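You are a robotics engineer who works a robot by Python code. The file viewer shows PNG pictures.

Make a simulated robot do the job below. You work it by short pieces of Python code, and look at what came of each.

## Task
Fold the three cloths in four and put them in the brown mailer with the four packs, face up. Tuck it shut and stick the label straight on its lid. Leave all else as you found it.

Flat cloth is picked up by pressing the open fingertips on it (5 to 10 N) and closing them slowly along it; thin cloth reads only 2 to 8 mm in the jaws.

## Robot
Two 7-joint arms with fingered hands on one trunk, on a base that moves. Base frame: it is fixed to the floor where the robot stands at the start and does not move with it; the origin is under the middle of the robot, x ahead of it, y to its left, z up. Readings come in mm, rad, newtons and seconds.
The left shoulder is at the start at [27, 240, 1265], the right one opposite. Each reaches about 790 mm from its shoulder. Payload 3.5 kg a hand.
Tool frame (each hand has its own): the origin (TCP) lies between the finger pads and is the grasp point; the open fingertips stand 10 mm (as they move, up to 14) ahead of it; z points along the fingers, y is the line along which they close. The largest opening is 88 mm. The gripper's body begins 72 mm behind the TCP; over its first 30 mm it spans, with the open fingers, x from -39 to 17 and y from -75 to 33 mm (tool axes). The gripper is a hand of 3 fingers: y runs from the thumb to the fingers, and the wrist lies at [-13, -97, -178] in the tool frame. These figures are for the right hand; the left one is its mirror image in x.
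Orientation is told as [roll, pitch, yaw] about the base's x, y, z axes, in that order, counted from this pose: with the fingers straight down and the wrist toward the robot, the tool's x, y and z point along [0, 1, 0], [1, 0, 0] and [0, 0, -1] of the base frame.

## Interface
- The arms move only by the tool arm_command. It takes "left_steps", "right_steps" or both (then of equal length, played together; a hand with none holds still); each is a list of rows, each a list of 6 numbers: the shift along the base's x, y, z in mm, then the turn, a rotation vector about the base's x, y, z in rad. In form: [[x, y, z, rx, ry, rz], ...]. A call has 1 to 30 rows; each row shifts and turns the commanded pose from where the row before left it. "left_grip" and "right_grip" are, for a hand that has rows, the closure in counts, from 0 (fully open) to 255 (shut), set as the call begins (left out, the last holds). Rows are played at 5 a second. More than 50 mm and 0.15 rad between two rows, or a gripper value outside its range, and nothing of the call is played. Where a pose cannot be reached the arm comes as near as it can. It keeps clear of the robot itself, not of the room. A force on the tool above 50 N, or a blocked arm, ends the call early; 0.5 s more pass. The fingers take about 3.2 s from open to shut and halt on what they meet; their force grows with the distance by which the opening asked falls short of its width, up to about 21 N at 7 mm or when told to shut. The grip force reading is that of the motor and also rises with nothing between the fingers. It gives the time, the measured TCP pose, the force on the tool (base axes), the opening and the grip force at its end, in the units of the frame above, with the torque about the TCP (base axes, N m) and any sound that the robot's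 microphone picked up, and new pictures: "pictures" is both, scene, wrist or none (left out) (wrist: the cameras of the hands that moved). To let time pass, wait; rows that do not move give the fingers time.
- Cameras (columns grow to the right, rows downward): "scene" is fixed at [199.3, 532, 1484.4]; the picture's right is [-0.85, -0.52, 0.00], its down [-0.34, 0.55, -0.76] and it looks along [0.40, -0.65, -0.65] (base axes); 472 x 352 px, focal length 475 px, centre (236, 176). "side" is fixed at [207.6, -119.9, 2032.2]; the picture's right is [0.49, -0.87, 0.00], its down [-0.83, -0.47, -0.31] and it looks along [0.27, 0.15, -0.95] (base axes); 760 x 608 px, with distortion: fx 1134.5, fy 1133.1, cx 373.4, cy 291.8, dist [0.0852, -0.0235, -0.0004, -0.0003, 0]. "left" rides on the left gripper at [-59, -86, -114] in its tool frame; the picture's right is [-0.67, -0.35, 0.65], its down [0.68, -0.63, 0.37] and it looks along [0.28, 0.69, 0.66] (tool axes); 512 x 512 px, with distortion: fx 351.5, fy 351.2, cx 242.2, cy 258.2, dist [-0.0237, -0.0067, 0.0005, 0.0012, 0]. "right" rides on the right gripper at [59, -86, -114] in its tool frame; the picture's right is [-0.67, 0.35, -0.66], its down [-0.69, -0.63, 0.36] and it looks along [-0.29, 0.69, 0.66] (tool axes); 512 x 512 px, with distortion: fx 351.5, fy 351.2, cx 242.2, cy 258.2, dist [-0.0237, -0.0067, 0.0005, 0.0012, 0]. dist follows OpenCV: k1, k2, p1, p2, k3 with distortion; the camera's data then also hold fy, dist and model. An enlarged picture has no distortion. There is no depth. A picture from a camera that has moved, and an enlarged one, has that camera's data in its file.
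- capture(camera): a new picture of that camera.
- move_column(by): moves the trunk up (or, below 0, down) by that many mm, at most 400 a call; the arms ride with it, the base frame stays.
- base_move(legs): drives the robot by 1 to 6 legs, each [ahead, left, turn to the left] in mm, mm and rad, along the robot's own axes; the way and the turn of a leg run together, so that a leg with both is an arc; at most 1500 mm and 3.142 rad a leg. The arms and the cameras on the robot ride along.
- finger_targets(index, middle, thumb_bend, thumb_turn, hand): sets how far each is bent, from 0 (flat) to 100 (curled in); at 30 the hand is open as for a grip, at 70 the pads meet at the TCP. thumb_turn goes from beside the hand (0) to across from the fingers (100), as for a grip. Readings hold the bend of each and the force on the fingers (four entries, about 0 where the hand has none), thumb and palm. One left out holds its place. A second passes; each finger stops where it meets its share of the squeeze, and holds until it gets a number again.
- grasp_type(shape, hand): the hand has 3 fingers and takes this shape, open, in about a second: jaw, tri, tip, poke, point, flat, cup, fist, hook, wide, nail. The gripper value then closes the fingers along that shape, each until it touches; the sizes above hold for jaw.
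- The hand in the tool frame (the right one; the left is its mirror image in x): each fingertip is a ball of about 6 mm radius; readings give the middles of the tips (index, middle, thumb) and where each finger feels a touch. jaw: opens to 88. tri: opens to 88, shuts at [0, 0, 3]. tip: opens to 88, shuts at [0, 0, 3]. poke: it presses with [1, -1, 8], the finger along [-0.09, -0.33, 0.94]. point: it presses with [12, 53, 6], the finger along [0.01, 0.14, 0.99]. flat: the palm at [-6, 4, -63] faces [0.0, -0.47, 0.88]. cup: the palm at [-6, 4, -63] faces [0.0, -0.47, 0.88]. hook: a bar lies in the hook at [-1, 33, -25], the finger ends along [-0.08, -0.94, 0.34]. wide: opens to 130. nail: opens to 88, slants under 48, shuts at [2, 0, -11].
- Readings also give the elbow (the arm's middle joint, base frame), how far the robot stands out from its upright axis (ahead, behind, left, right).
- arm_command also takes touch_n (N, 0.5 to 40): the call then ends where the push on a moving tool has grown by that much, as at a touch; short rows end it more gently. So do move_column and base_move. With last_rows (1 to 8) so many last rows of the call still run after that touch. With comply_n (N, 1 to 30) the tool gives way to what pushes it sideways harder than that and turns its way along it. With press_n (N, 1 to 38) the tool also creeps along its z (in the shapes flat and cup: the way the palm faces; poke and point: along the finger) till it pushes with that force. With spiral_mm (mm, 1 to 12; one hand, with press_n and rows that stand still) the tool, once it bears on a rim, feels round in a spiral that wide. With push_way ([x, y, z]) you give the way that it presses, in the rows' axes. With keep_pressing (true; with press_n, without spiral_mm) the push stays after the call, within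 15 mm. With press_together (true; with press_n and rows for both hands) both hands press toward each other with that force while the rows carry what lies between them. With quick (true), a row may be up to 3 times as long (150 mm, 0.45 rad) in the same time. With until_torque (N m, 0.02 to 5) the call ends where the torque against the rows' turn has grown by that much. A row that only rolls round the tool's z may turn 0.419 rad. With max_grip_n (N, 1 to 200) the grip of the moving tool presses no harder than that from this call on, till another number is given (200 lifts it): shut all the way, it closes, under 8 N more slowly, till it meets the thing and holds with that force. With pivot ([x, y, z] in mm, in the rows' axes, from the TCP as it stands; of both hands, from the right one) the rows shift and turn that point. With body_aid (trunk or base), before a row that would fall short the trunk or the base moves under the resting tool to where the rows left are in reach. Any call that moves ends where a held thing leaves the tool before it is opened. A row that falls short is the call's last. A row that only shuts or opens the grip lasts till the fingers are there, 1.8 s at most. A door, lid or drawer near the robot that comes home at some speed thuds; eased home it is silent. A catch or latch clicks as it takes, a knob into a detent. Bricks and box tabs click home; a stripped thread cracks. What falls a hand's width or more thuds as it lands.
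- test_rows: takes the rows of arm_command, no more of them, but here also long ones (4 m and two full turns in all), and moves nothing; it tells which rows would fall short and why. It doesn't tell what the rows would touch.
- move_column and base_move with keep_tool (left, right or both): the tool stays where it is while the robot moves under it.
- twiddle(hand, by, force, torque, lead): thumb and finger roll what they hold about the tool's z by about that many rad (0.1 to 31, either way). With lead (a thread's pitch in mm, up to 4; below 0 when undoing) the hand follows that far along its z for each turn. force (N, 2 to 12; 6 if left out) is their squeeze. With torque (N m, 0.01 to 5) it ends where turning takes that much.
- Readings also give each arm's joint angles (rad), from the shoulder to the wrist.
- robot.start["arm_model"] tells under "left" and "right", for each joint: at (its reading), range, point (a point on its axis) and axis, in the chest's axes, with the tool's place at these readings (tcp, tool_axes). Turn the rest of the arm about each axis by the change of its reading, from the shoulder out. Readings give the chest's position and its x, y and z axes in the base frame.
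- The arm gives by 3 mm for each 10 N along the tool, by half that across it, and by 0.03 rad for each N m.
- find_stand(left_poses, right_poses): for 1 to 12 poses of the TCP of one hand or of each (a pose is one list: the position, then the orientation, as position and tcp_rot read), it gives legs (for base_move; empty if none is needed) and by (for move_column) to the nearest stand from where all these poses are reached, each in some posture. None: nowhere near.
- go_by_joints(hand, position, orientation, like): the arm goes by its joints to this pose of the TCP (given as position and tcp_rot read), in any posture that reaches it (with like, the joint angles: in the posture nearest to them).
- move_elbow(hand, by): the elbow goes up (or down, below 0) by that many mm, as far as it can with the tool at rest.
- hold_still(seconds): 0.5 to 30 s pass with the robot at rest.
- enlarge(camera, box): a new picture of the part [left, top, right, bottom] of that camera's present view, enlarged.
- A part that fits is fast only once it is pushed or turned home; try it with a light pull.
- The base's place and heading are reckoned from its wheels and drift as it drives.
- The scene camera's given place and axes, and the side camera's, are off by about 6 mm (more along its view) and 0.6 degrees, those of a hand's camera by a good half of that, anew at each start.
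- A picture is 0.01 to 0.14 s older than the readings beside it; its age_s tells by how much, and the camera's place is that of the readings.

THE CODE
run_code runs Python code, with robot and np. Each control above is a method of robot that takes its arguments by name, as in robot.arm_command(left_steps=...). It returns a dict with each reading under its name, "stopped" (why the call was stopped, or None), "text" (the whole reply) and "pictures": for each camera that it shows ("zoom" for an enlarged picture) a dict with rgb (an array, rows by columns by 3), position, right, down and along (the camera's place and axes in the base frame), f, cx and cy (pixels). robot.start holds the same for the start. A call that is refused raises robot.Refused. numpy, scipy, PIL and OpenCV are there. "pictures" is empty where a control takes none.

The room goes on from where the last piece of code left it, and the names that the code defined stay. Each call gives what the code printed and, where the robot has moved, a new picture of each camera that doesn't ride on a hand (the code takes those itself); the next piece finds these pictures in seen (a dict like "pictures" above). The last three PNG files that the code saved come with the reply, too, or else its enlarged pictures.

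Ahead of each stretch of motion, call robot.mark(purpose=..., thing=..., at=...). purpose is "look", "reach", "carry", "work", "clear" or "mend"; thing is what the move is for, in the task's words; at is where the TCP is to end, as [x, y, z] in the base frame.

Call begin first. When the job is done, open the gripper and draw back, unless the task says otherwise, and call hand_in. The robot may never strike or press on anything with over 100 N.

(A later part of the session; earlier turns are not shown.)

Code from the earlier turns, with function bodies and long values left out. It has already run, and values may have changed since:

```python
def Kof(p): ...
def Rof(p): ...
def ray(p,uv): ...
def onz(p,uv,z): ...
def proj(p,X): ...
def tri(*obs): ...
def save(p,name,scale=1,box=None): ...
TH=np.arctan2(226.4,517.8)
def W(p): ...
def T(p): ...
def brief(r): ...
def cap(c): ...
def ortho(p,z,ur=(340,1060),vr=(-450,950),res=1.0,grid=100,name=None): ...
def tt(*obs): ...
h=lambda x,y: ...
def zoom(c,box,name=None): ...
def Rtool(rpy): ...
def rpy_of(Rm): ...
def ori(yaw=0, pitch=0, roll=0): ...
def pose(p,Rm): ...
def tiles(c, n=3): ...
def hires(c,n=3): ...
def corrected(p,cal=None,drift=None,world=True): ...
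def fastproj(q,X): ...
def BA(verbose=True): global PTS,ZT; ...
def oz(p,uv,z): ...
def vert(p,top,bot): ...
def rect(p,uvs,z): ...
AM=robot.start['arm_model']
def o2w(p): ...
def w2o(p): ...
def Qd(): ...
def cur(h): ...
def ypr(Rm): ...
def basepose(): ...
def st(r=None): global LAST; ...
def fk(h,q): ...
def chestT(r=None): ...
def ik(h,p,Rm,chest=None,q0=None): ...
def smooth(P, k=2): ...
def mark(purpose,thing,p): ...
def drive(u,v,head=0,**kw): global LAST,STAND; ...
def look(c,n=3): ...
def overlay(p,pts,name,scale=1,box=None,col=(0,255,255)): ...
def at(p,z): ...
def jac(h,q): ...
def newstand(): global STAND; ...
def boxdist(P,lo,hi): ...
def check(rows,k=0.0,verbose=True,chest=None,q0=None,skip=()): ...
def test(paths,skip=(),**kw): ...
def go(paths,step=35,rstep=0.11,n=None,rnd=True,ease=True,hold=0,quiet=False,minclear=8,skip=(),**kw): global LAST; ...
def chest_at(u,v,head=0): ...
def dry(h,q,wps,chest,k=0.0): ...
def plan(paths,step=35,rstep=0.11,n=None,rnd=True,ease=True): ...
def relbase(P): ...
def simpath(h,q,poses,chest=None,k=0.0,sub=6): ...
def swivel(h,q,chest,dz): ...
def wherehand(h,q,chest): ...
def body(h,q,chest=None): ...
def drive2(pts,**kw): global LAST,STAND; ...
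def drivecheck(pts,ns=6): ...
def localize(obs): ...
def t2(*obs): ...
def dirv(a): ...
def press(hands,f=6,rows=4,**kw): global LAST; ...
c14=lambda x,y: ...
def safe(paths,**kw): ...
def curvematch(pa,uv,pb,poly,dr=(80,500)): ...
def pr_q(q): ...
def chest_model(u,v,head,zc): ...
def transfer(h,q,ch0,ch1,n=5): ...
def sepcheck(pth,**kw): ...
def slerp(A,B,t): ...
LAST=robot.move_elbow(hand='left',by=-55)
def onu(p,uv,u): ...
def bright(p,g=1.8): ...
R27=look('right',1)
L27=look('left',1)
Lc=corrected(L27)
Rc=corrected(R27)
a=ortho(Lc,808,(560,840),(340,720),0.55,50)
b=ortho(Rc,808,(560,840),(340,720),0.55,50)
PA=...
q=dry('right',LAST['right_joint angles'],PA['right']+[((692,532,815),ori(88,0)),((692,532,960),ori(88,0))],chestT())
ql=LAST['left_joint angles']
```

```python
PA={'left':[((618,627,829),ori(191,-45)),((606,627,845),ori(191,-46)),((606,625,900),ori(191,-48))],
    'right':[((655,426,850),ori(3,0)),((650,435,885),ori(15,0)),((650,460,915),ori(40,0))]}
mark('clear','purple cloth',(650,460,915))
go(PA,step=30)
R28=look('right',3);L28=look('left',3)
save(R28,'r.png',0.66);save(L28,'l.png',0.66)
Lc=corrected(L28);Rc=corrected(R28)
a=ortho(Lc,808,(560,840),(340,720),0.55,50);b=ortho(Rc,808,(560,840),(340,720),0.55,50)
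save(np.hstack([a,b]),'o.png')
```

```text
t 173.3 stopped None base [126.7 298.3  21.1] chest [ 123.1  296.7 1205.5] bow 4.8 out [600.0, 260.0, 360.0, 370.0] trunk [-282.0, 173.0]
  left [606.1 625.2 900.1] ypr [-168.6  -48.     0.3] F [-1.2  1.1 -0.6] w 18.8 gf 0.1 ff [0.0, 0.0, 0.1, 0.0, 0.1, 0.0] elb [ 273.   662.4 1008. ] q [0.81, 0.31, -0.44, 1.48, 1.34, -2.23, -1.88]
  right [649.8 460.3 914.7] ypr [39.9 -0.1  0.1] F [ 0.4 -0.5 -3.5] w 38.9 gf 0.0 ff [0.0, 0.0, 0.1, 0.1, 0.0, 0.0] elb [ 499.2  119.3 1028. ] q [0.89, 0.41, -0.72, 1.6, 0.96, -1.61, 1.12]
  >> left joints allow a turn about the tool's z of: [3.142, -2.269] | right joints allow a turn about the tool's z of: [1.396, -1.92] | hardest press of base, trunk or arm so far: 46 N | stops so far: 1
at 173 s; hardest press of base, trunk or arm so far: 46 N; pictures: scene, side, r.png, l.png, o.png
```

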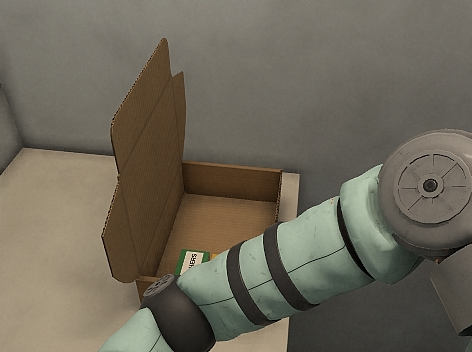

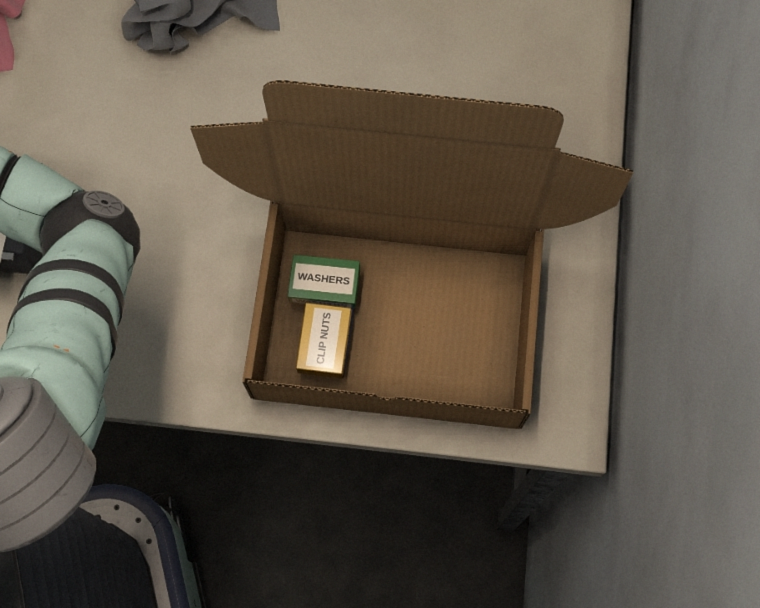

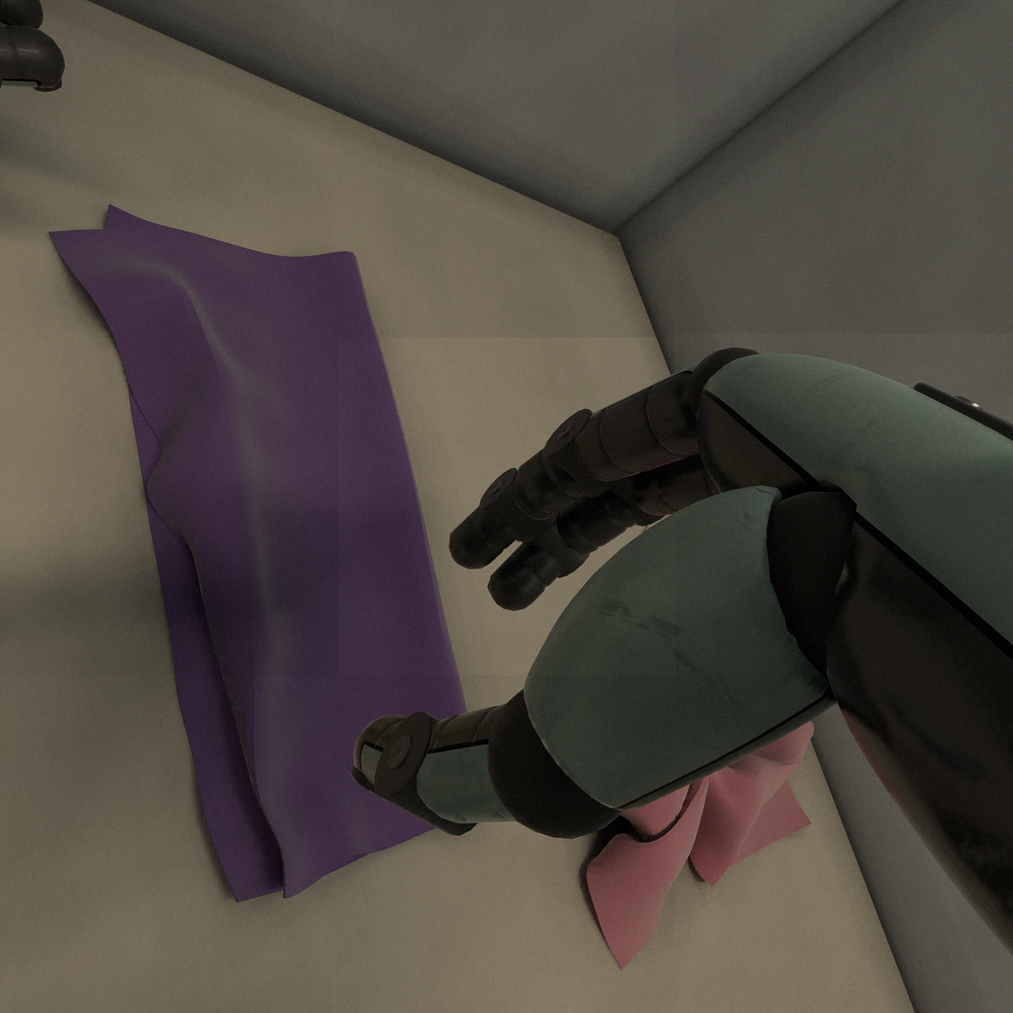

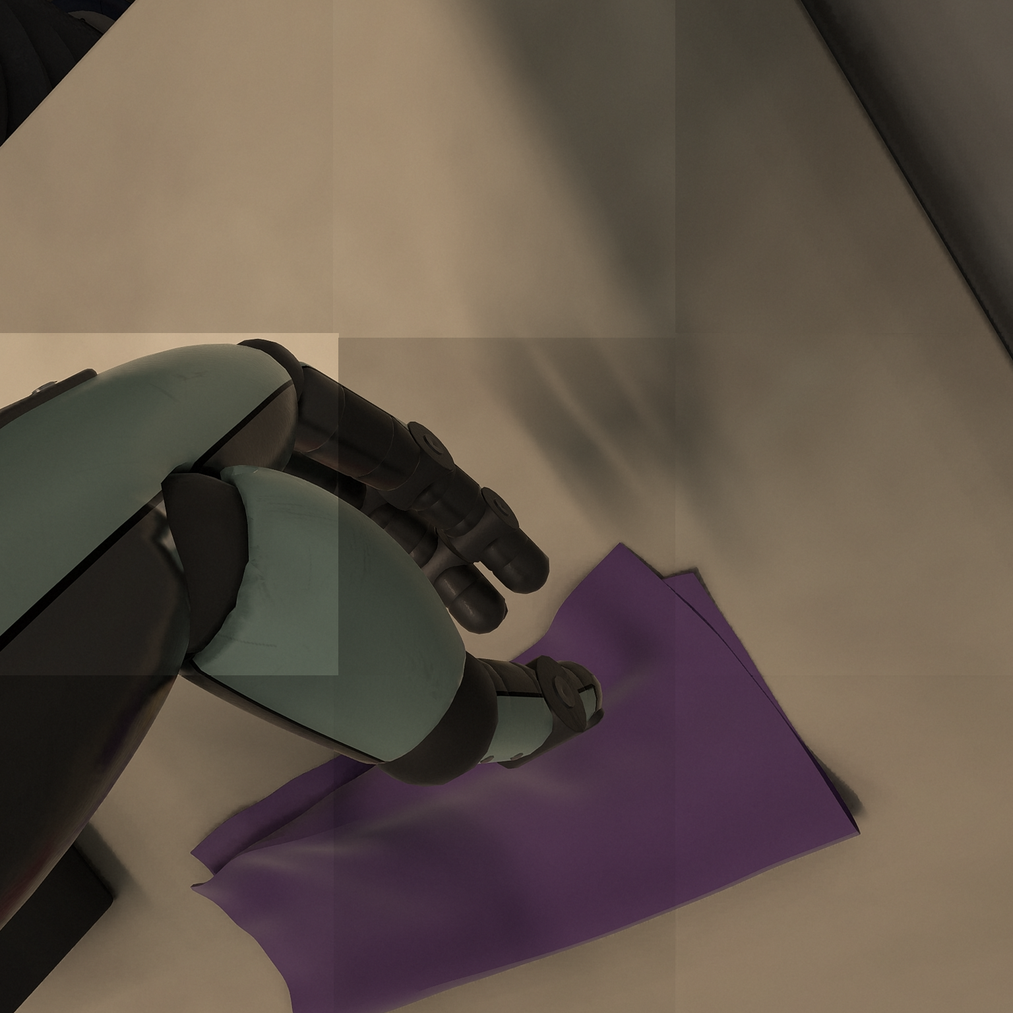

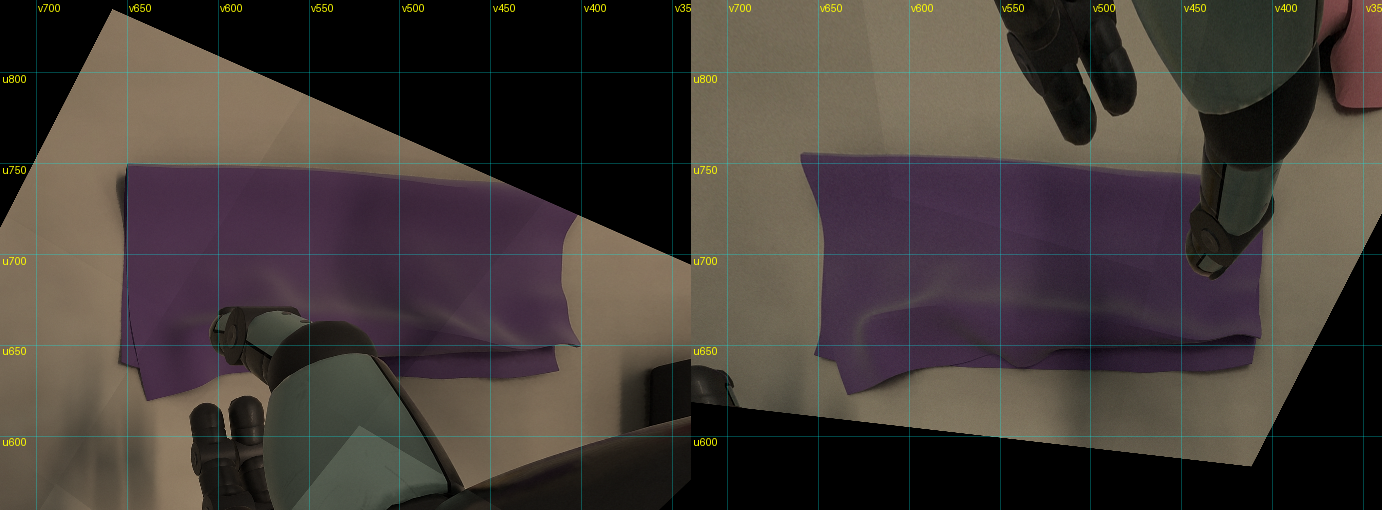

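```python
z1=zoom('right',[90,380,190,480]);z2=zoom('left',[70,380,170,480]);z3=zoom('right',[50,180,150,280])
save(np.hstack([bright(z1,2.2),bright(z2,2.2),bright(z3,2.2)]) if not isinstance(bright(z1,2.2),dict) else np.hstack([bright(z,2.2)['rgb'] for z in (z1,z2,z3)]),'z.png')
```

```text
at 173 s; hardest press of base, trunk or arm so far: 46 N; pictures: z.png
```

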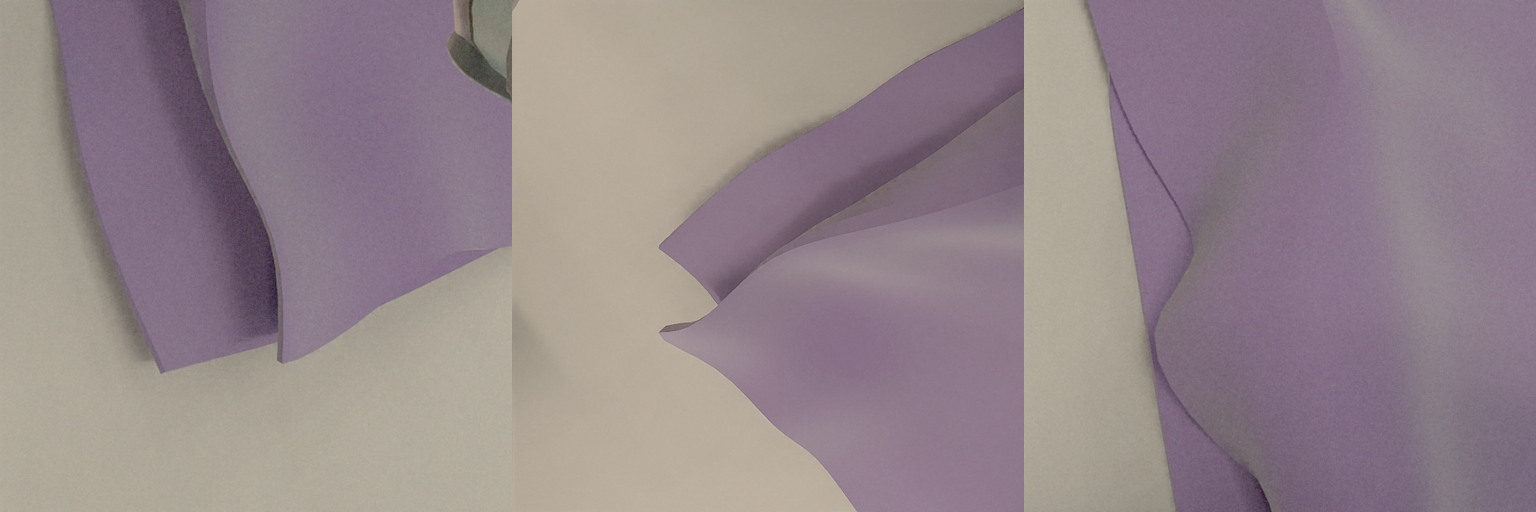

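```python
ql=LAST['left_joint angles'];qr=LAST['right_joint angles']
for stand in [(145,300,21,1145),(150,305,25,1145),(160,298,30,1205)]:
    ch=chest_model(*stand);print('==',stand)
    q0=simpath('right',qr,[((665,470,900),ori(45,0))],ch,sub=8)[-1][0]
    q=dry('right',q0,[((685,520,870),ori(80,0)),((692,530,812),ori(88,0)),((680,520,950),ori(88,0))],ch)
    q2=dry('right',q,[((560,380,1020),ori(45,0)),((500,180,1020),ori(-30,0)),((495,20,990),ori(-90,0)),((495,-110,950),ori(-90,0)),((495,-200,890),ori(-90,0)),((495,-258,822),ori(-90,0))],ch)
    print(np.round(q2,2))
```

```text
== (145, 300, 21, 1145)
  right {'disp': (58, 'fore'), 'wingL': (53, 'upper')} elbows [[554.0, 170.0, 998.0], [541.0, 195.0, 989.0], [573.0, 175.0, 1040.0]] err 0.3 lim {}
  right {'lid': (-10, 'upper'), 'wingL': (-25, 'upper')} elbows [[593.0, 48.0, 1103.0], [485.0, 70.0, 1404.0], [402.0, 201.0, 1442.0], [427.0, 199.0, 1431.0], [446.0, 295.0, 1359.0], [448.0, 340.0, 1298.0]] err 457.2 lim {1: np.float64(0.0), 3: np.float64(0.02), 4: np.float64(0.03), 5: np.float64(0.0), 6: np.float64(0.0), 7: np.float64(0.0)}
[ 2.4 -0.  -2.5  2.5  2.3 -0.5  3. ]
== (150, 305, 25, 1145)
  right {'disp': (47, 'fore'), 'wingL': (45, 'upper')} elbows [[570.0, 164.0, 988.0], [557.0, 185.0, 975.0], [592.0, 170.0, 1031.0]] err 0.3 lim {}
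  right {'box': (-3, 'palm'), 'lid': (-24, 'cam'), 'wingL': (-23, 'upper')} elbows [[609.0, 51.0, 1111.0], [457.0, 149.0, 1438.0], [364.0, -80.0, 1366.0], [374.0, -79.0, 1364.0], [386.0, -101.0, 1339.0], [404.0, -139.0, 1275.0]] err 150.3 lim {1: np.float64(0.14), 2: np.float64(0.04), 3: np.float64(0.0), 4: np.float64(0.03), 6: np.float64(0.0), 7: np.float64(0.02)}
[ 0.7  2.2 -1.9  2.   0.9 -0.8  3. ]
== (160, 298, 30, 1205)
  right {'wingL': (36, 'upper')} elbows [[573.0, 156.0, 1041.0], [558.0, 187.0, 1030.0], [595.0, 155.0, 1080.0]] err 0.3 lim {}
  right {'box': (23, 'palm'), 'lid': (-24, 'palm'), 'wingL': (-14, 'upper')} elbows [[606.0, 45.0, 1129.0], [525.0, -20.0, 1402.0], [355.0, -170.0, 1178.0], [299.0, -161.0, 1317.0], [299.0, -172.0, 1278.0], [418.0, -153.0, 1303.0]] err 182.7 lim {2: np.float64(0.0), 3: np.float64(0.0), 4: np.float64(0.07), 6: np.float64(0.0), 7: np.float64(0.0)}
[ 1.2  2.1 -2.6  1.9  0.9 -0.8  3. ]
at 173 s; hardest press of base, trunk or arm so far: 46 N; pictures: none, as the robot has not moved
```

```python
F=(145,300,21,1145);ch=chest_model(*F)
q0=simpath('right',qr,[((665,470,900),ori(45,0))],ch,sub=8)[-1][0]
q=dry('right',q0,[((685,520,870),ori(80,0)),((692,530,812),ori(88,0)),((690,528,930),ori(88,0)),((660,460,1000),ori(20,10))],ch)
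for B in [(60,170,-15,1145),(60,200,-20,1145),(55,150,-10,1145)]:
    cb=chest_model(*B);print(B);wherehand('right',q,cb)
    q2=dry('right',q,[((520,60,995),ori(-55,5)),((497,-60,965),ori(-90,0)),((495,-140,925),ori(-90,0)),((495,-215,875),ori(-90,-5)),((495,-248,822),ori(-90,-10))],cb)
    print(np.round(q2,2))
```

```text
right {'disp': (58, 'fore'), 'wingL': (44, 'upper')} elbows [[554.0, 170.0, 998.0], [541.0, 195.0, 989.0], [569.0, 185.0, 1035.0], [573.0, 151.0, 1027.0]] err 0.3 lim {}
(60, 170, -15, 1145)
    right tcp [ 570.7   -3.3 1000. ] ypr [-16.  10.  -0.] elbow [ 318.3 -202.2 1027.2]
  right {'box': (-5, 'palm'), 'lid': (17, 'cam'), 'wingL': (18, 'cam')} elbows [[341.0, -80.0, 1309.0], [317.0, -75.0, 1348.0], [324.0, -126.0, 1328.0], [322.0, -193.0, 1291.0], [322.0, -226.0, 1248.0]] err 0.3 lim {3: np.float64(0.02), 7: np.float64(0.03)}
[ 2.   0.8 -2.5  1.6  1.9 -1.   2.7]
(60, 200, -20, 1145)
    right tcp [ 553.7  -17.1 1000. ] ypr [-21.  10.  -0.] elbow [ 284.9 -193.3 1027.2]
  right {'box': (-5, 'palm'), 'lid': (17, 'cam'), 'wingL': (18, 'cam')} elbows [[333.0, -101.0, 1263.0], [303.0, -79.0, 1333.0], [304.0, -132.0, 1310.0], [295.0, -192.0, 1270.0], [291.0, -220.0, 1225.0]] err 0.3 lim {6: np.float64(0.1), 7: np.float64(0.03)}
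[ 1.9  0.7 -2.4  1.5  1.9 -1.1  2.6]
(55, 150, -10, 1145)
    right tcp [ 578.9   21.9 1000. ] ypr [-11.  10.  -0.] elbow [ 344.8 -198.3 1027.2]
  right {'box': (-5, 'palm'), 'lid': (17, 'cam'), 'wingL': (18, 'cam')} elbows [[332.0, -49.0, 1344.0], [325.0, -70.0, 1357.0], [338.0, -132.0, 1335.0], [335.0, -212.0, 1295.0], [335.0, -245.0, 1253.0]] err 0.3 lim {3: np.float64(0.02), 7: np.float64(0.01)}
[ 2.   0.8 -2.5  1.7  1.9 -1.   2.8]
at 173 s; hardest press of base, trunk or arm so far: 46 N; pictures: none, as the robot has not moved
```

```python
F=(145,300,21,1145);ch=chest_model(*F)
q=dry('right',q0,[((685,520,870),ori(80,0)),((692,530,812),ori(88,0)),((690,528,930),ori(88,0)),((610,480,1020),ori(40,0))],ch)
for B in [(60,200,-10,1145),(60,230,-20,1145),(60,170,-15,1145),(70,260,-25,1145)]:
    cb=chest_model(*B);print(B);wherehand('right',q,cb)
    q2=dry('right',q,[((450,-100,1015),ori(0,-10)),((390,-213,990),ori(0,-20)),((395,-213,945),ori(0,-20)),((450,-213,912),ori(0,-15)),((495,-213,872),ori(0,-12)),((545,-213,822),ori(0,-10))],cb)
    print(np.round(q2,2))
    wherehand('left',ql,cb)
```

```text
right {'disp': (58, 'fore'), 'wingL': (52, 'upper')} elbows [[554.0, 170.0, 998.0], [541.0, 195.0, 989.0], [569.0, 185.0, 1035.0], [593.0, 148.0, 1087.0]] err 0.3 lim {}
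(60, 200, -10, 1145)
    right tcp [ 551.3  114.8 1020. ] ypr [ 9.  0. -0.] elbow [ 365.8 -161.7 1087.3]
  right {'wallR': (12, 'upper'), 'box': (-5, 'palm'), 'lid': (13, 'palm'), 'wingL': (59, 'palm')} elbows [[213.0, -320.0, 1110.0], [107.0, -348.0, 1131.0], [108.0, -345.0, 1096.0], [141.0, -328.0, 1047.0], [167.0, -305.0, 1008.0], [199.0, -274.0, 978.0]] err 0.1 lim {}
[ 0.6  0.9 -0.3  1.6  1.3 -1.5  0.7]
    left tcp [639.3 230.6 807. ] ypr [-199.4  -44.6    1.1] elbow [384.  434.4 930.2]
(60, 230, -20, 1145)
    right tcp [ 529.    60.8 1020. ] ypr [-1.  0. -0.] elbow [ 298.4 -179.3 1087.3]
  right {'wallR': (49, 'upper'), 'box': (-5, 'palm'), 'lid': (13, 'palm')} elbows [[184.0, -282.0, 1091.0], [102.0, -311.0, 1098.0], [100.0, -305.0, 1066.0], [133.0, -282.0, 1027.0], [159.0, -257.0, 1000.0], [195.0, -225.0, 983.0]] err 0.3 lim {}
[ 0.9  0.7 -0.5  1.3  1.3 -1.5  0.5]
    left tcp [635.8 159.5 807. ] ypr [150.6 -44.6   1.1] elbow [419.7 404.5 930.2]
(60, 170, -15, 1145)
    right tcp [ 542.    42.3 1020. ] ypr [ 4.  0. -0.] elbow [ 333.2 -216.9 1087.3]
  right {'wallR': (-13, 'upper'), 'box': (-5, 'palm'), 'lid': (13, 'palm'), 'wingL': (59, 'palm')} elbows [[230.0, -331.0, 1103.0], [126.0, -373.0, 1110.0], [124.0, -367.0, 1076.0], [153.0, -345.0, 1032.0], [174.0, -320.0, 998.0], [203.0, -288.0, 974.0]] err 0.3 lim {}
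[ 0.8  0.8 -0.5  1.6  1.2 -1.6  0.8]
    left tcp [639.7 150.  807. ] ypr [155.6 -44.6   1.1] elbow [403.1 375.2 930.2]
(70, 260, -25, 1145)
    right tcp [ 522.5   50.5 1020. ] ypr [-6.  0. -0.] elbow [ 271.8 -168.5 1087.3]
  right {'box': (-5, 'palm'), 'lid': (13, 'palm')} elbows [[166.0, -252.0, 1086.0], [95.0, -277.0, 1090.0], [94.0, -270.0, 1060.0], [128.0, -247.0, 1026.0], [157.0, -223.0, 1003.0], [196.0, -191.0, 992.0]] err 0.3 lim {}
[ 0.9  0.6 -0.5  1.2  1.3 -1.5  0.4]
    left tcp [637.5 139.6 807. ] ypr [145.6 -44.6   1.1] elbow [443.6 402.5 930.2]
at 173 s; hardest press of base, trunk or arm so far: 46 N; pictures: none, as the robot has not moved
```

```python
ch0=chestT();bu,bv,bh=basepose();ch=chest_model(bu,bv,bh,1145)
PA={'left':[((600,625,960),ori(191,-50)),((600,620,1040),ori(191,-55))],'right':[((660,490,925),ori(65,0)),((670,505,925),ori(80,0))]}
test(PA)
qa=dry('right',qr,PA['right'],ch0)
qa=simpath('right',qa,[((670,505,865),ori(80,0))],ch)[-1][0]
q=dry('right',qa,[((690,530,835),ori(88,0)),((690,530,808),ori(88,0)),((688,526,930),ori(88,0)),((610,480,1020),ori(40,0))],ch);print(q)
q=dry('right',qa,[((690,530,835),ori(88,0)),((690,530,808),ori(88,0))],ch);print(q)
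print(robot.find_stand(right_poses=[list(W((690,530,808)))+[0,0,TH+np.radians(88)]])['text'])
```

```text
8 rows: every row is in reach
  chk left {'wallL': (18, 'upper')} elbow end [ 299.   697.8 1063.8] err 0.1 limits {}
  chk right {} elbow end [ 521.9  160.2 1071.4] err 0.3 limits {}
  right {} elbows [[518.0, 137.0, 1056.0], [522.0, 161.0, 1071.0]] err 0.3 lim {}
  right {'wingL': (51, 'upper')} elbows [[533.0, 199.0, 1009.0], [526.0, 204.0, 1001.0], [554.0, 188.0, 1046.0], [578.0, 142.0, 1094.0]] err 0.3 lim {}
[ 1.4  0.6 -0.8  1.8  1.5 -2.   1.6]
  right {} elbows [[533.0, 199.0, 1009.0], [526.0, 204.0, 1001.0]] err 0.1 lim {}
[ 1.1  0.2 -0.7  0.9  1.5 -1.2 -0.3]
legs: [[75.0, 0.0, 0.0]]
by: -100.0
at 173 s; hardest press of base, trunk or arm so far: 46 N; pictures: scene, side
```

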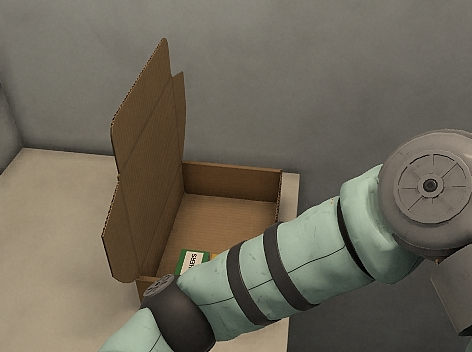

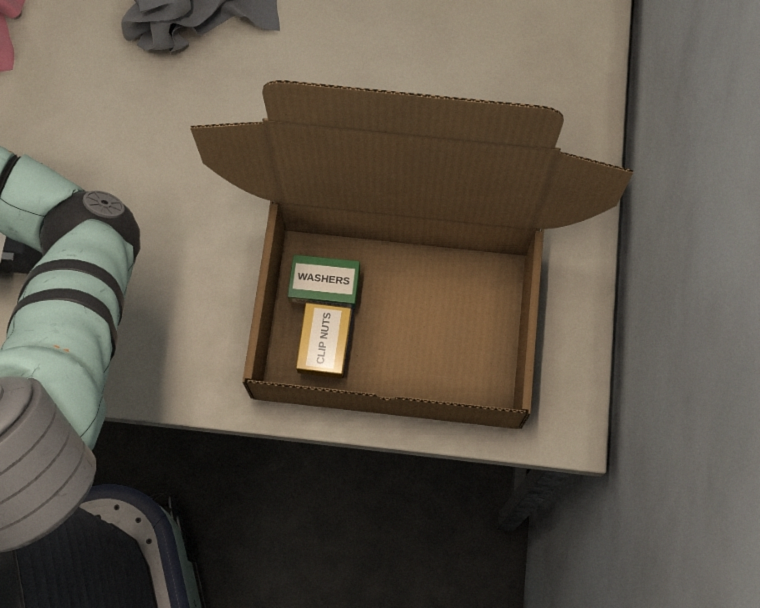

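```python
for p,R_ in [((640,620,1010),ori(191,-55)),((660,630,1010),ori(191,-65)),((660,640,1010),ori(200,-55)),((630,620,1000),ori(191,-48))]:
    q=dry('left',ql,[(p,R_)],ch0);print(np.round(q,2))
    q=simpath('left',q,[(np.array(p)-[0,0,60],R_)],ch)[-1][0];wherehand('left',q,ch)
```

```text
left {'wallL': (50, 'upper')} elbows [[313.0, 666.0, 1054.0]] err 0.3 lim {}
[ 1.   0.3 -0.4  1.5  1.5 -2.4 -1.7]
    left tcp [640.  620.  949.9] ypr [-169.  -55.   -0.] elbow [325.1 680.1 982.7]
  left {'wallL': (46, 'upper')} elbows [[301.0, 670.0, 1041.0]] err 0.0 lim {}
[ 0.9  0.3 -0.4  1.5  1.2 -2.1 -1.9]
    left tcp [660. 630. 950.] ypr [-169.  -65.   -0.] elbow [312.2 679.  966.3]
  left {'wallL': (53, 'upper')} elbows [[327.0, 658.0, 1068.0]] err 0.0 lim {}
[ 1.1  0.3 -0.4  1.4  1.4 -2.3 -1.7]
    left tcp [660.  640.  949.9] ypr [-160.  -55.   -0.] elbow [338.6 669.3 992.6]
  left {'wallL': (49, 'upper')} elbows [[319.0, 667.0, 1063.0]] err 0.2 lim {}
[ 1.   0.3 -0.4  1.4  1.6 -2.5 -1.6]
    left tcp [630.  620.  939.9] ypr [-169.  -48.   -0.] elbow [330.3 687.6 996.1]
at 173 s; hardest press of base, trunk or arm so far: 46 N; pictures: none, as the robot has not moved
```

```python
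mark('reach','purple cloth',(690,530,812))
go({'left':[((650,642,1010),ori(200,-55))],'right':[((660,490,922),ori(65,0)),((672,510,922),ori(82,0))]},quiet=True)
LAST=robot.move_column(by=-60);st()
go({'right':[((689,530,840),ori(88,0)),((690,530,822),ori(88,0))]},step=25)
R29=look('right',1);L29=look('left',1)
save(R29,'r.png',1.8);save(L29,'l.png',1.8)
Rc=corrected(R29);Lc=corrected(L29)
a=ortho(Lc,808,(560,840),(340,720),0.55,50);b=ortho(Rc,808,(560,840),(340,720),0.55,50)
save(np.hstack([a,b]),'o.png')
```

```text
t 177.4 stopped the arm was blocked (left forearm on something outside, left, 1.06 m up); the commanded pose is now the measured one base [126.6 298.4  21.1] chest [ 135.3  301.8 1162.4] bow 7.3 out [640.0, 260.0, 390.0, 350.0] trunk [-239.0, 216.0]
  left [650.6 640.7 954.6] ypr [-160.3  -54.8   -0.7] F [-0.9  1.6 -0.6] w 18.8 gf 0.1 ff [0.1, 0.0, 0.0, 0.0, 0.0, 0.0] elb [ 320.8  713.9 1051. ] q [1.15, 0.53, -0.67, 1.49, 1.56, -2.15, -1.57]
  right [672.5 510.5 867.7] ypr [82.1 -0.1  0.6] F [-1.8 -0.4 -1.9] w 38.9 gf 0.1 ff [0.0, 0.0, 0.0, 0.0, 0.0, 0.0] elb [ 529.6  162.9 1019. ] q [1.09, 0.36, -0.7, 1.19, 1.45, -1.32, 0.04]
  >> the left forearm leant on something, up to 36 N | hardest press of base, trunk or arm so far: 46 N | stops so far: 2 | stopped: the arm was blocked (left forearm on something outside, left, 1.06 m up); the commanded pose is now the measured one
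t 178.6 stopped None base [126.7 298.3  21.1] chest [ 135.8  301.9 1162.4] bow 7.3 out [650.0, 260.0, 390.0, 310.0] trunk [-239.0, 216.0]
  left [650.7 640.6 954.3] ypr [-160.3  -54.8   -0.6] F [-1.2  1.2 -0.5] w 18.8 gf 0.1 ff [0.1, 0.1, 0.0, 0.0, 0.0, 0.0] elb [ 320.8  713.9 1051. ] q [1.14, 0.53, -0.67, 1.49, 1.56, -2.15, -1.57]
  right [690.1 529.4 821.9] ypr [87.9  0.1 -0.2] F [ 0.6 -0.7  0.4] w 38.9 gf 0.0 ff [0.0, 0.0, 0.0, 0.1, 0.0, 0.0] elb [ 517.1  205.1 1024. ] q [1.15, 0.22, -0.67, 0.83, 1.49, -1.21, -0.34]
  >> right joints allow a turn about the tool's z of: [1.92, -0.175] | hardest press of base, trunk or arm so far: 46 N | stops so far: 2
at 179 s; hardest press of base, trunk or arm so far: 46 N; pictures: scene, side, r.png, l.png, o.png
```

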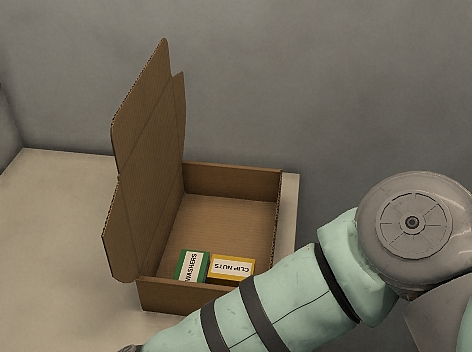

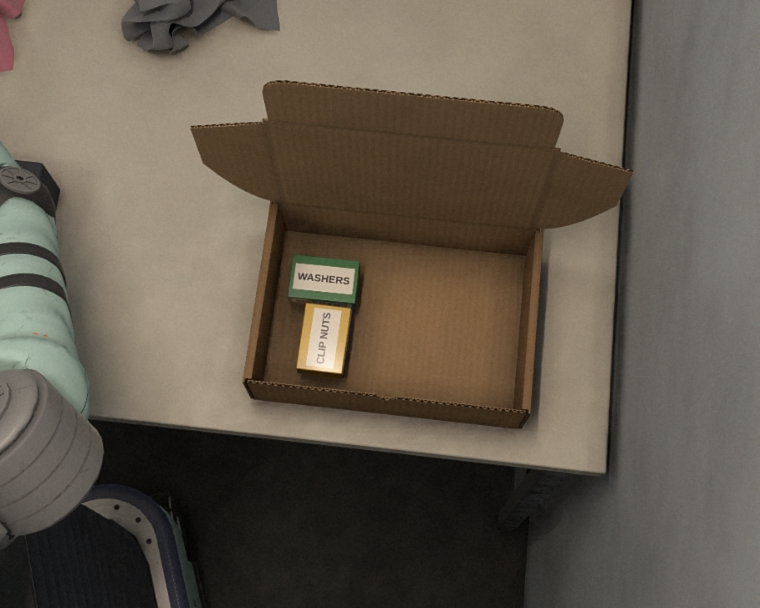

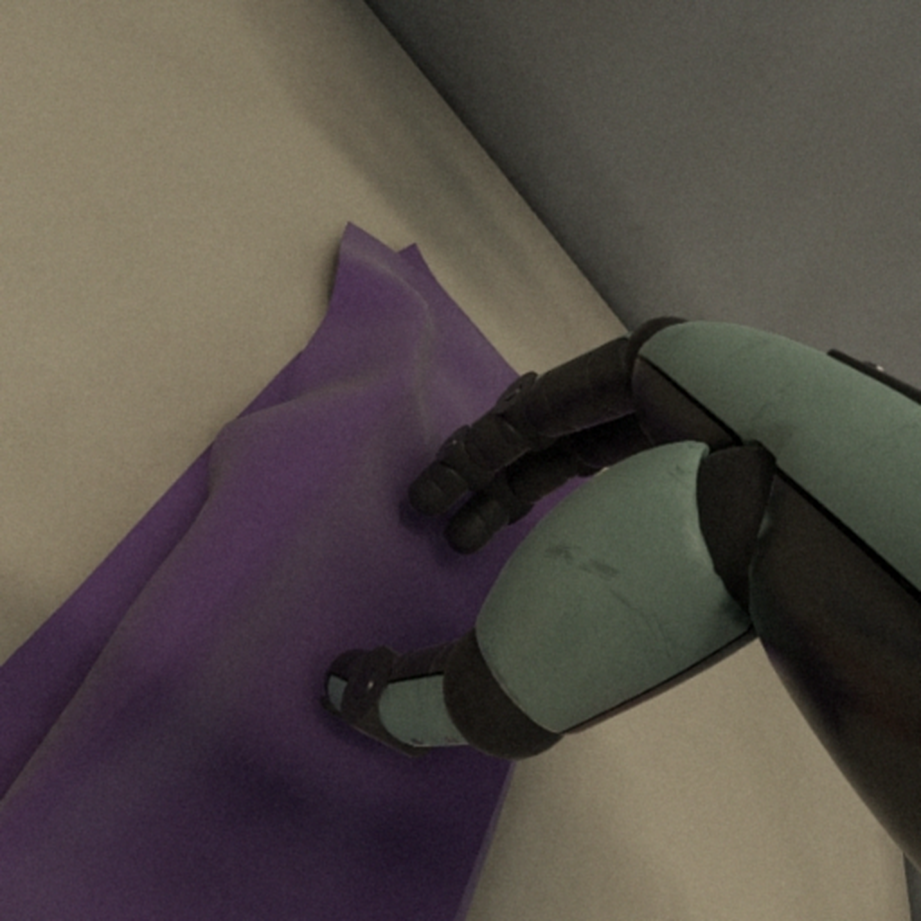

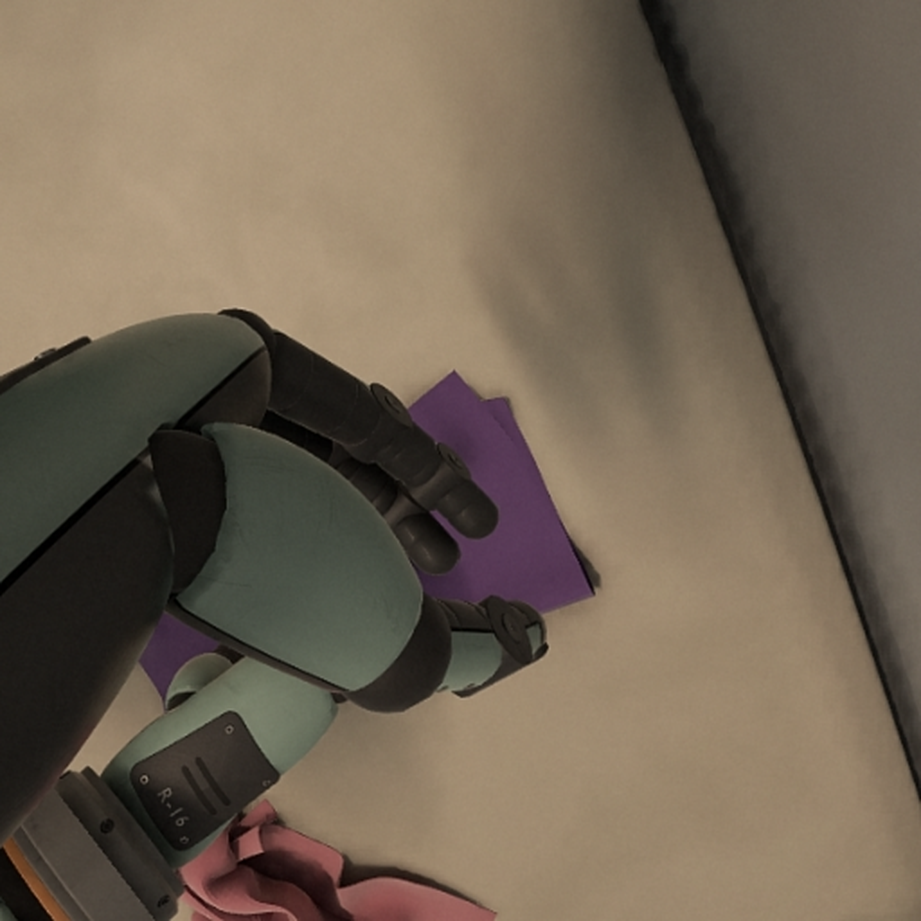

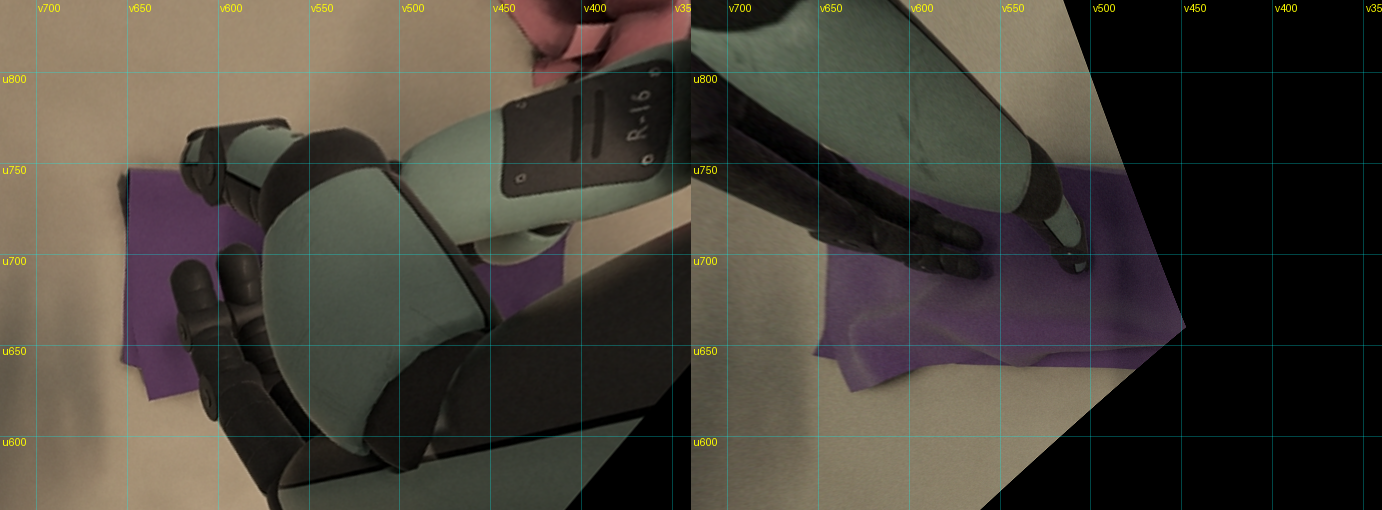

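```python
ql=LAST['left_joint angles'];ch=chestT()
for dz in (-30,-60,-90,-110):
    q=swivel('left',ql,ch,dz);wherehand('left',q,ch);print(np.round(q,2))
```

```text
left tcp [649.3 639.4 956.8] ypr [-160.3  -54.9   -0.6] elbow [ 324.4  689.6 1022.5]
[ 1.1  0.4 -0.5  1.5  1.5 -2.3 -1.6]
    left tcp [649.3 639.4 956.8] ypr [-160.3  -54.9   -0.6] elbow [327.4 646.8 993. ]
[ 1.   0.2 -0.3  1.5  1.4 -2.5 -1.6]
    left tcp [649.3 639.4 956.8] ypr [-160.3  -54.9   -0.6] elbow [333.6 582.1 975.5]
[ 1.  -0.   0.   1.5  1.1 -2.6 -1.8]
    left tcp [649.3 639.4 956.8] ypr [-160.3  -54.9   -0.6] elbow [333.6 582.1 975.5]
[ 1.  -0.   0.   1.5  1.1 -2.6 -1.8]
at 179 s; hardest press of base, trunk or arm so far: 46 N; pictures: none, as the robot has not moved
```

```python
mark('mend','left elbow off the wall',(650,641,954))
LAST=robot.move_elbow(hand='left',by=-60);st()
mark('reach','purple cloth',(690,530,811))
press(['right'],6,4)
press(['right'],6,9,right_grip=255)
R30=look('right',1);save(R30,'r.png',1.8)
```

```text
t 179.6 stopped None base [126.7 298.3  21.1] chest [ 135.9  301.4 1162.1] bow 7.3 out [650.0, 260.0, 320.0, 310.0] trunk [-239.0, 216.0]
  left [650.6 640.8 954. ] ypr [-160.2  -54.7   -0.5] F [-0.7  0.7 -0.8] w 18.8 gf 0.1 ff [0.0, 0.0, 0.0, 0.1, 0.1, 0.0] elb [324.8 651.4 996. ] q [1.01, 0.26, -0.3, 1.48, 1.37, -2.48, -1.62]
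  right [690.2 529.  822. ] ypr [87.8  0.1 -0.2] F [0.4 1.4 0.3] w 38.9 gf 0.0 ff [0.0, 0.0, 0.0, 0.0, 0.0, 0.0] elb [ 517.1  205.1 1023. ] q [1.15, 0.22, -0.67, 0.84, 1.49, -1.21, -0.33]
  >> hardest press of base, trunk or arm so far: 46 N | stops so far: 2
t 180.8 stopped None base [126.7 298.3  21.1] chest [ 135.9  302.  1162.1] bow 7.4 out [650.0, 260.0, 320.0, 310.0] trunk [-239.0, 216.0]
  left [650.8 640.8 954. ] ypr [-160.3  -54.8   -0.7] F [-0.5  0.8 -0.8] w 18.8 gf 0.0 ff [0.0, 0.1, 0.0, 0.0, 0.1, 0.1] elb [324.8 651.4 996. ] q [1.01, 0.26, -0.3, 1.48, 1.37, -2.48, -1.62]
  right [690.1 530.  813.7] ypr [87.9  0.1 -0.2] F [ 0.4 -1.3 -0.5] w 38.9 gf 0.0 ff [0.1, 0.0, 0.1, 0.1, 0.1, 0.0] elb [ 515.1  208.1 1022. ] q [1.14, 0.21, -0.67, 0.8, 1.49, -1.19, -0.36]
  >> right joints allow a turn about the tool's z of: [1.92, -0.175] | hardest press of base, trunk or arm so far: 46 N | stops so far: 2
t 184.2 stopped None base [126.7 298.3  21.1] chest [ 135.2  301.8 1162.1] bow 7.3 out [640.0, 260.0, 320.0, 310.0] trunk [-239.0, 216.0]
  left [650.5 640.8 954.1] ypr [-160.3  -54.8   -0.6] F [-0.5  0.8 -0.8] w 18.8 gf 0.0 ff [0.0, 0.1, 0.1, 0.0, 0.0, 0.0] elb [324.8 651.4 996. ] q [1.01, 0.26, -0.3, 1.48, 1.37, -2.48, -1.62]
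  right [690.3 530.  809.4] ypr [87.9  0.1 -0.2] F [0.5 0.4 2.9] w 0.0 gf 21.4 ff [0.1, 0.0, 0.0, 0.1, 0.1, 0.0] elb [ 514.   210.8 1021. ] q [1.14, 0.2, -0.67, 0.78, 1.49, -1.18, -0.38]
  >> right joints allow a turn about the tool's z of: [1.92, -0.175] | hardest press of base, trunk or arm so far: 46 N | stops so far: 2
at 185 s; hardest press of base, trunk or arm so far: 46 N; pictures: scene, side, r.png
```

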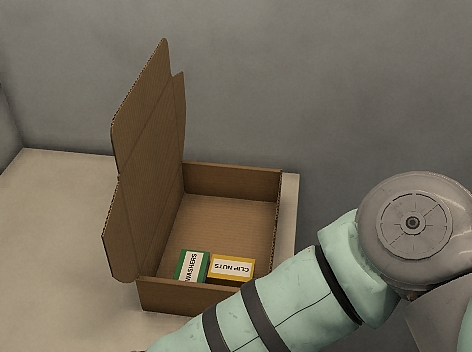

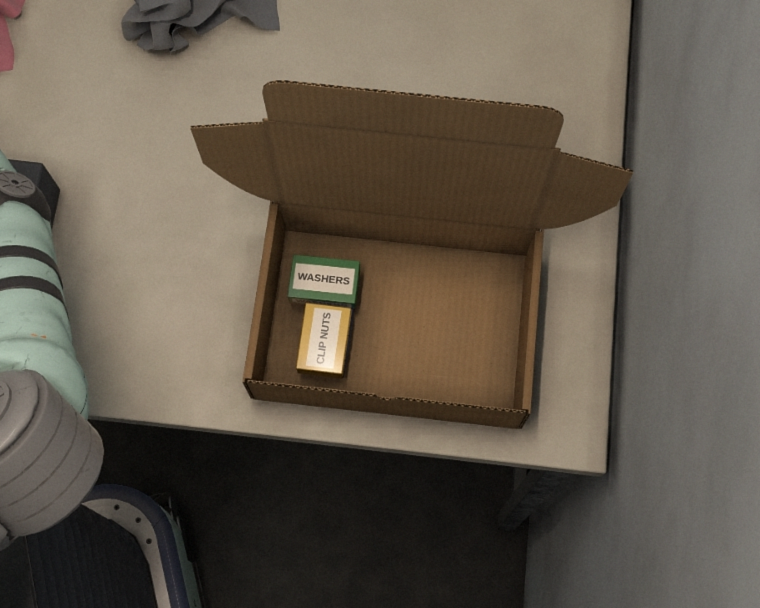

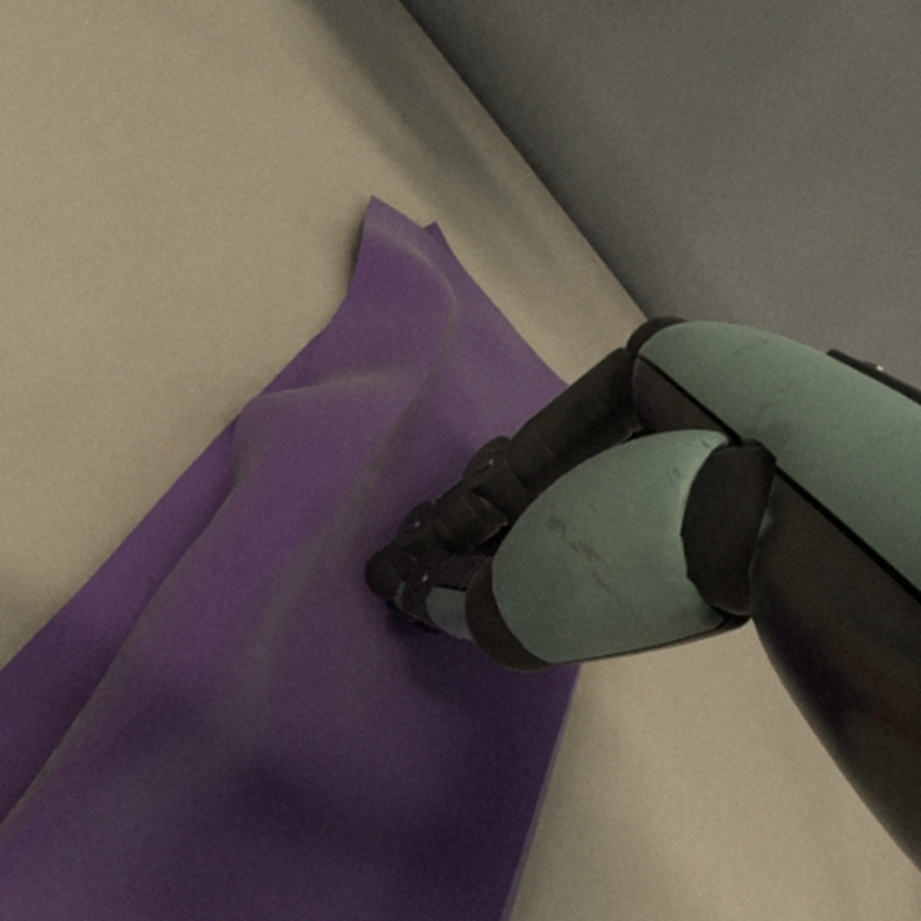

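```python
go({'right':[((690,530,822),ori(88,0))]},n=2)
z=zoom('right',[150,250,310,410]);save(bright(z,1.8),'z.png',1.5)
```

```text
t 188.1 stopped None base [126.7 298.3  21.1] chest [ 135.8  301.9 1162.1] bow 7.4 out [640.0, 260.0, 320.0, 310.0] trunk [-239.0, 216.0]
  left [650.8 640.8 954.1] ypr [-160.3  -54.8   -0.7] F [-0.7  1.1 -0.9] w 18.8 gf 0.0 ff [0.0, 0.0, 0.1, 0.0, 0.0, 0.1] elb [324.8 651.4 996. ] q [1.01, 0.26, -0.3, 1.48, 1.37, -2.48, -1.62]
  right [688.8 529.4 820.4] ypr [88.3 -0.1  0.3] F [ 1.6 -0.1 -2. ] w 0.0 gf 4.0 ff [0.0, 0.0, 0.1, 0.0, 0.0, 0.0] elb [ 516.9  207.4 1024. ] q [1.15, 0.22, -0.67, 0.82, 1.5, -1.22, -0.35]
  >> right joints allow a turn about the tool's z of: [1.92, -0.175] | hardest press of base, trunk or arm so far: 46 N | stops so far: 2
at 188 s; hardest press of base, trunk or arm so far: 46 N; pictures: scene, side, z.png
```

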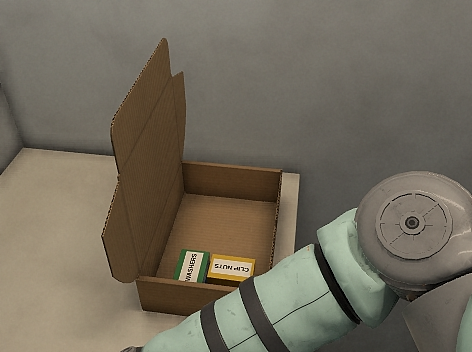

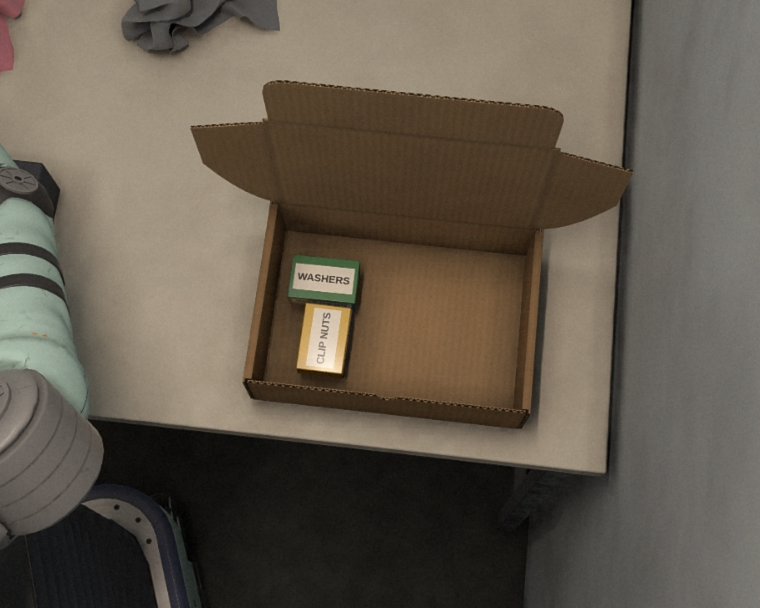

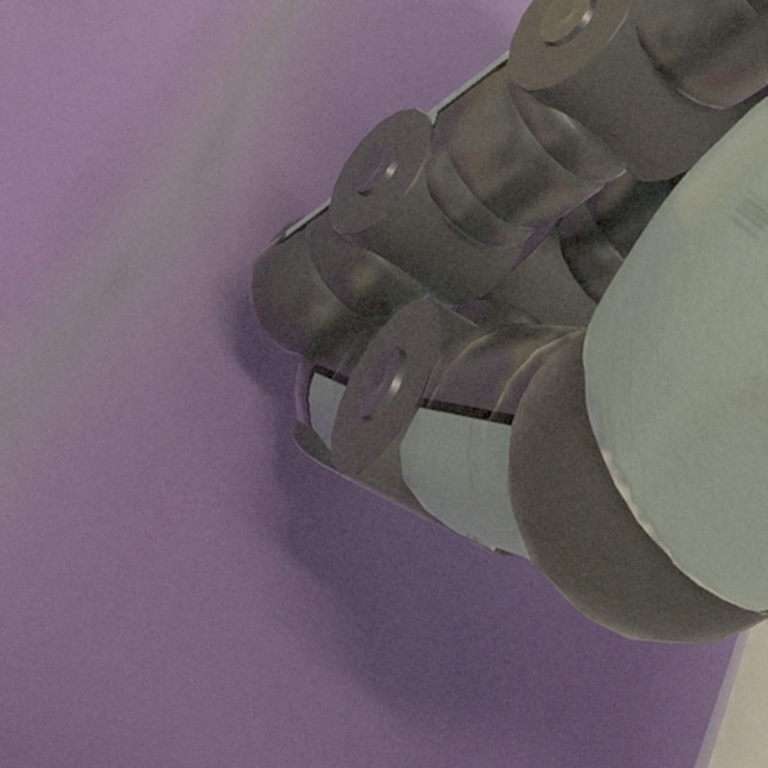

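```python
mark('mend','purple cloth',(690,530,810))
go({'right':[((690,530,818),ori(88,0))]},n=5,ease=False,right_grip=135,quiet=True)
press(['right'],7,8)
```

```text
t 191.7 stopped None base [126.7 298.3  21.1] chest [ 134.5  301.3 1162.2] bow 7.3 out [650.0, 260.0, 320.0, 300.0] trunk [-239.0, 216.0]
  left [650.2 640.5 954.4] ypr [-160.3  -54.8   -0.7] F [-1.   1.2 -1.5] w 18.8 gf 0.1 ff [0.1, 0.0, 0.1, 0.0, 0.0, 0.0] elb [324.8 651.4 996. ] q [1.01, 0.26, -0.3, 1.48, 1.37, -2.47, -1.63]
  right [690.3 531.  810.8] ypr [87.9  0.1 -0.2] F [ 0.8 -1.6  7. ] w 40.9 gf 0.1 ff [0.0, 0.1, 0.0, 0.0, 0.1, 0.0] elb [ 513.9  213.1 1023. ] q [1.15, 0.2, -0.66, 0.77, 1.49, -1.18, -0.39]
  >> right joints allow a turn about the tool's z of: [1.745, -0.175] | hardest press of base, trunk or arm so far: 46 N | stops so far: 2
at 192 s; hardest press of base, trunk or arm so far: 46 N; pictures: scene, side
```

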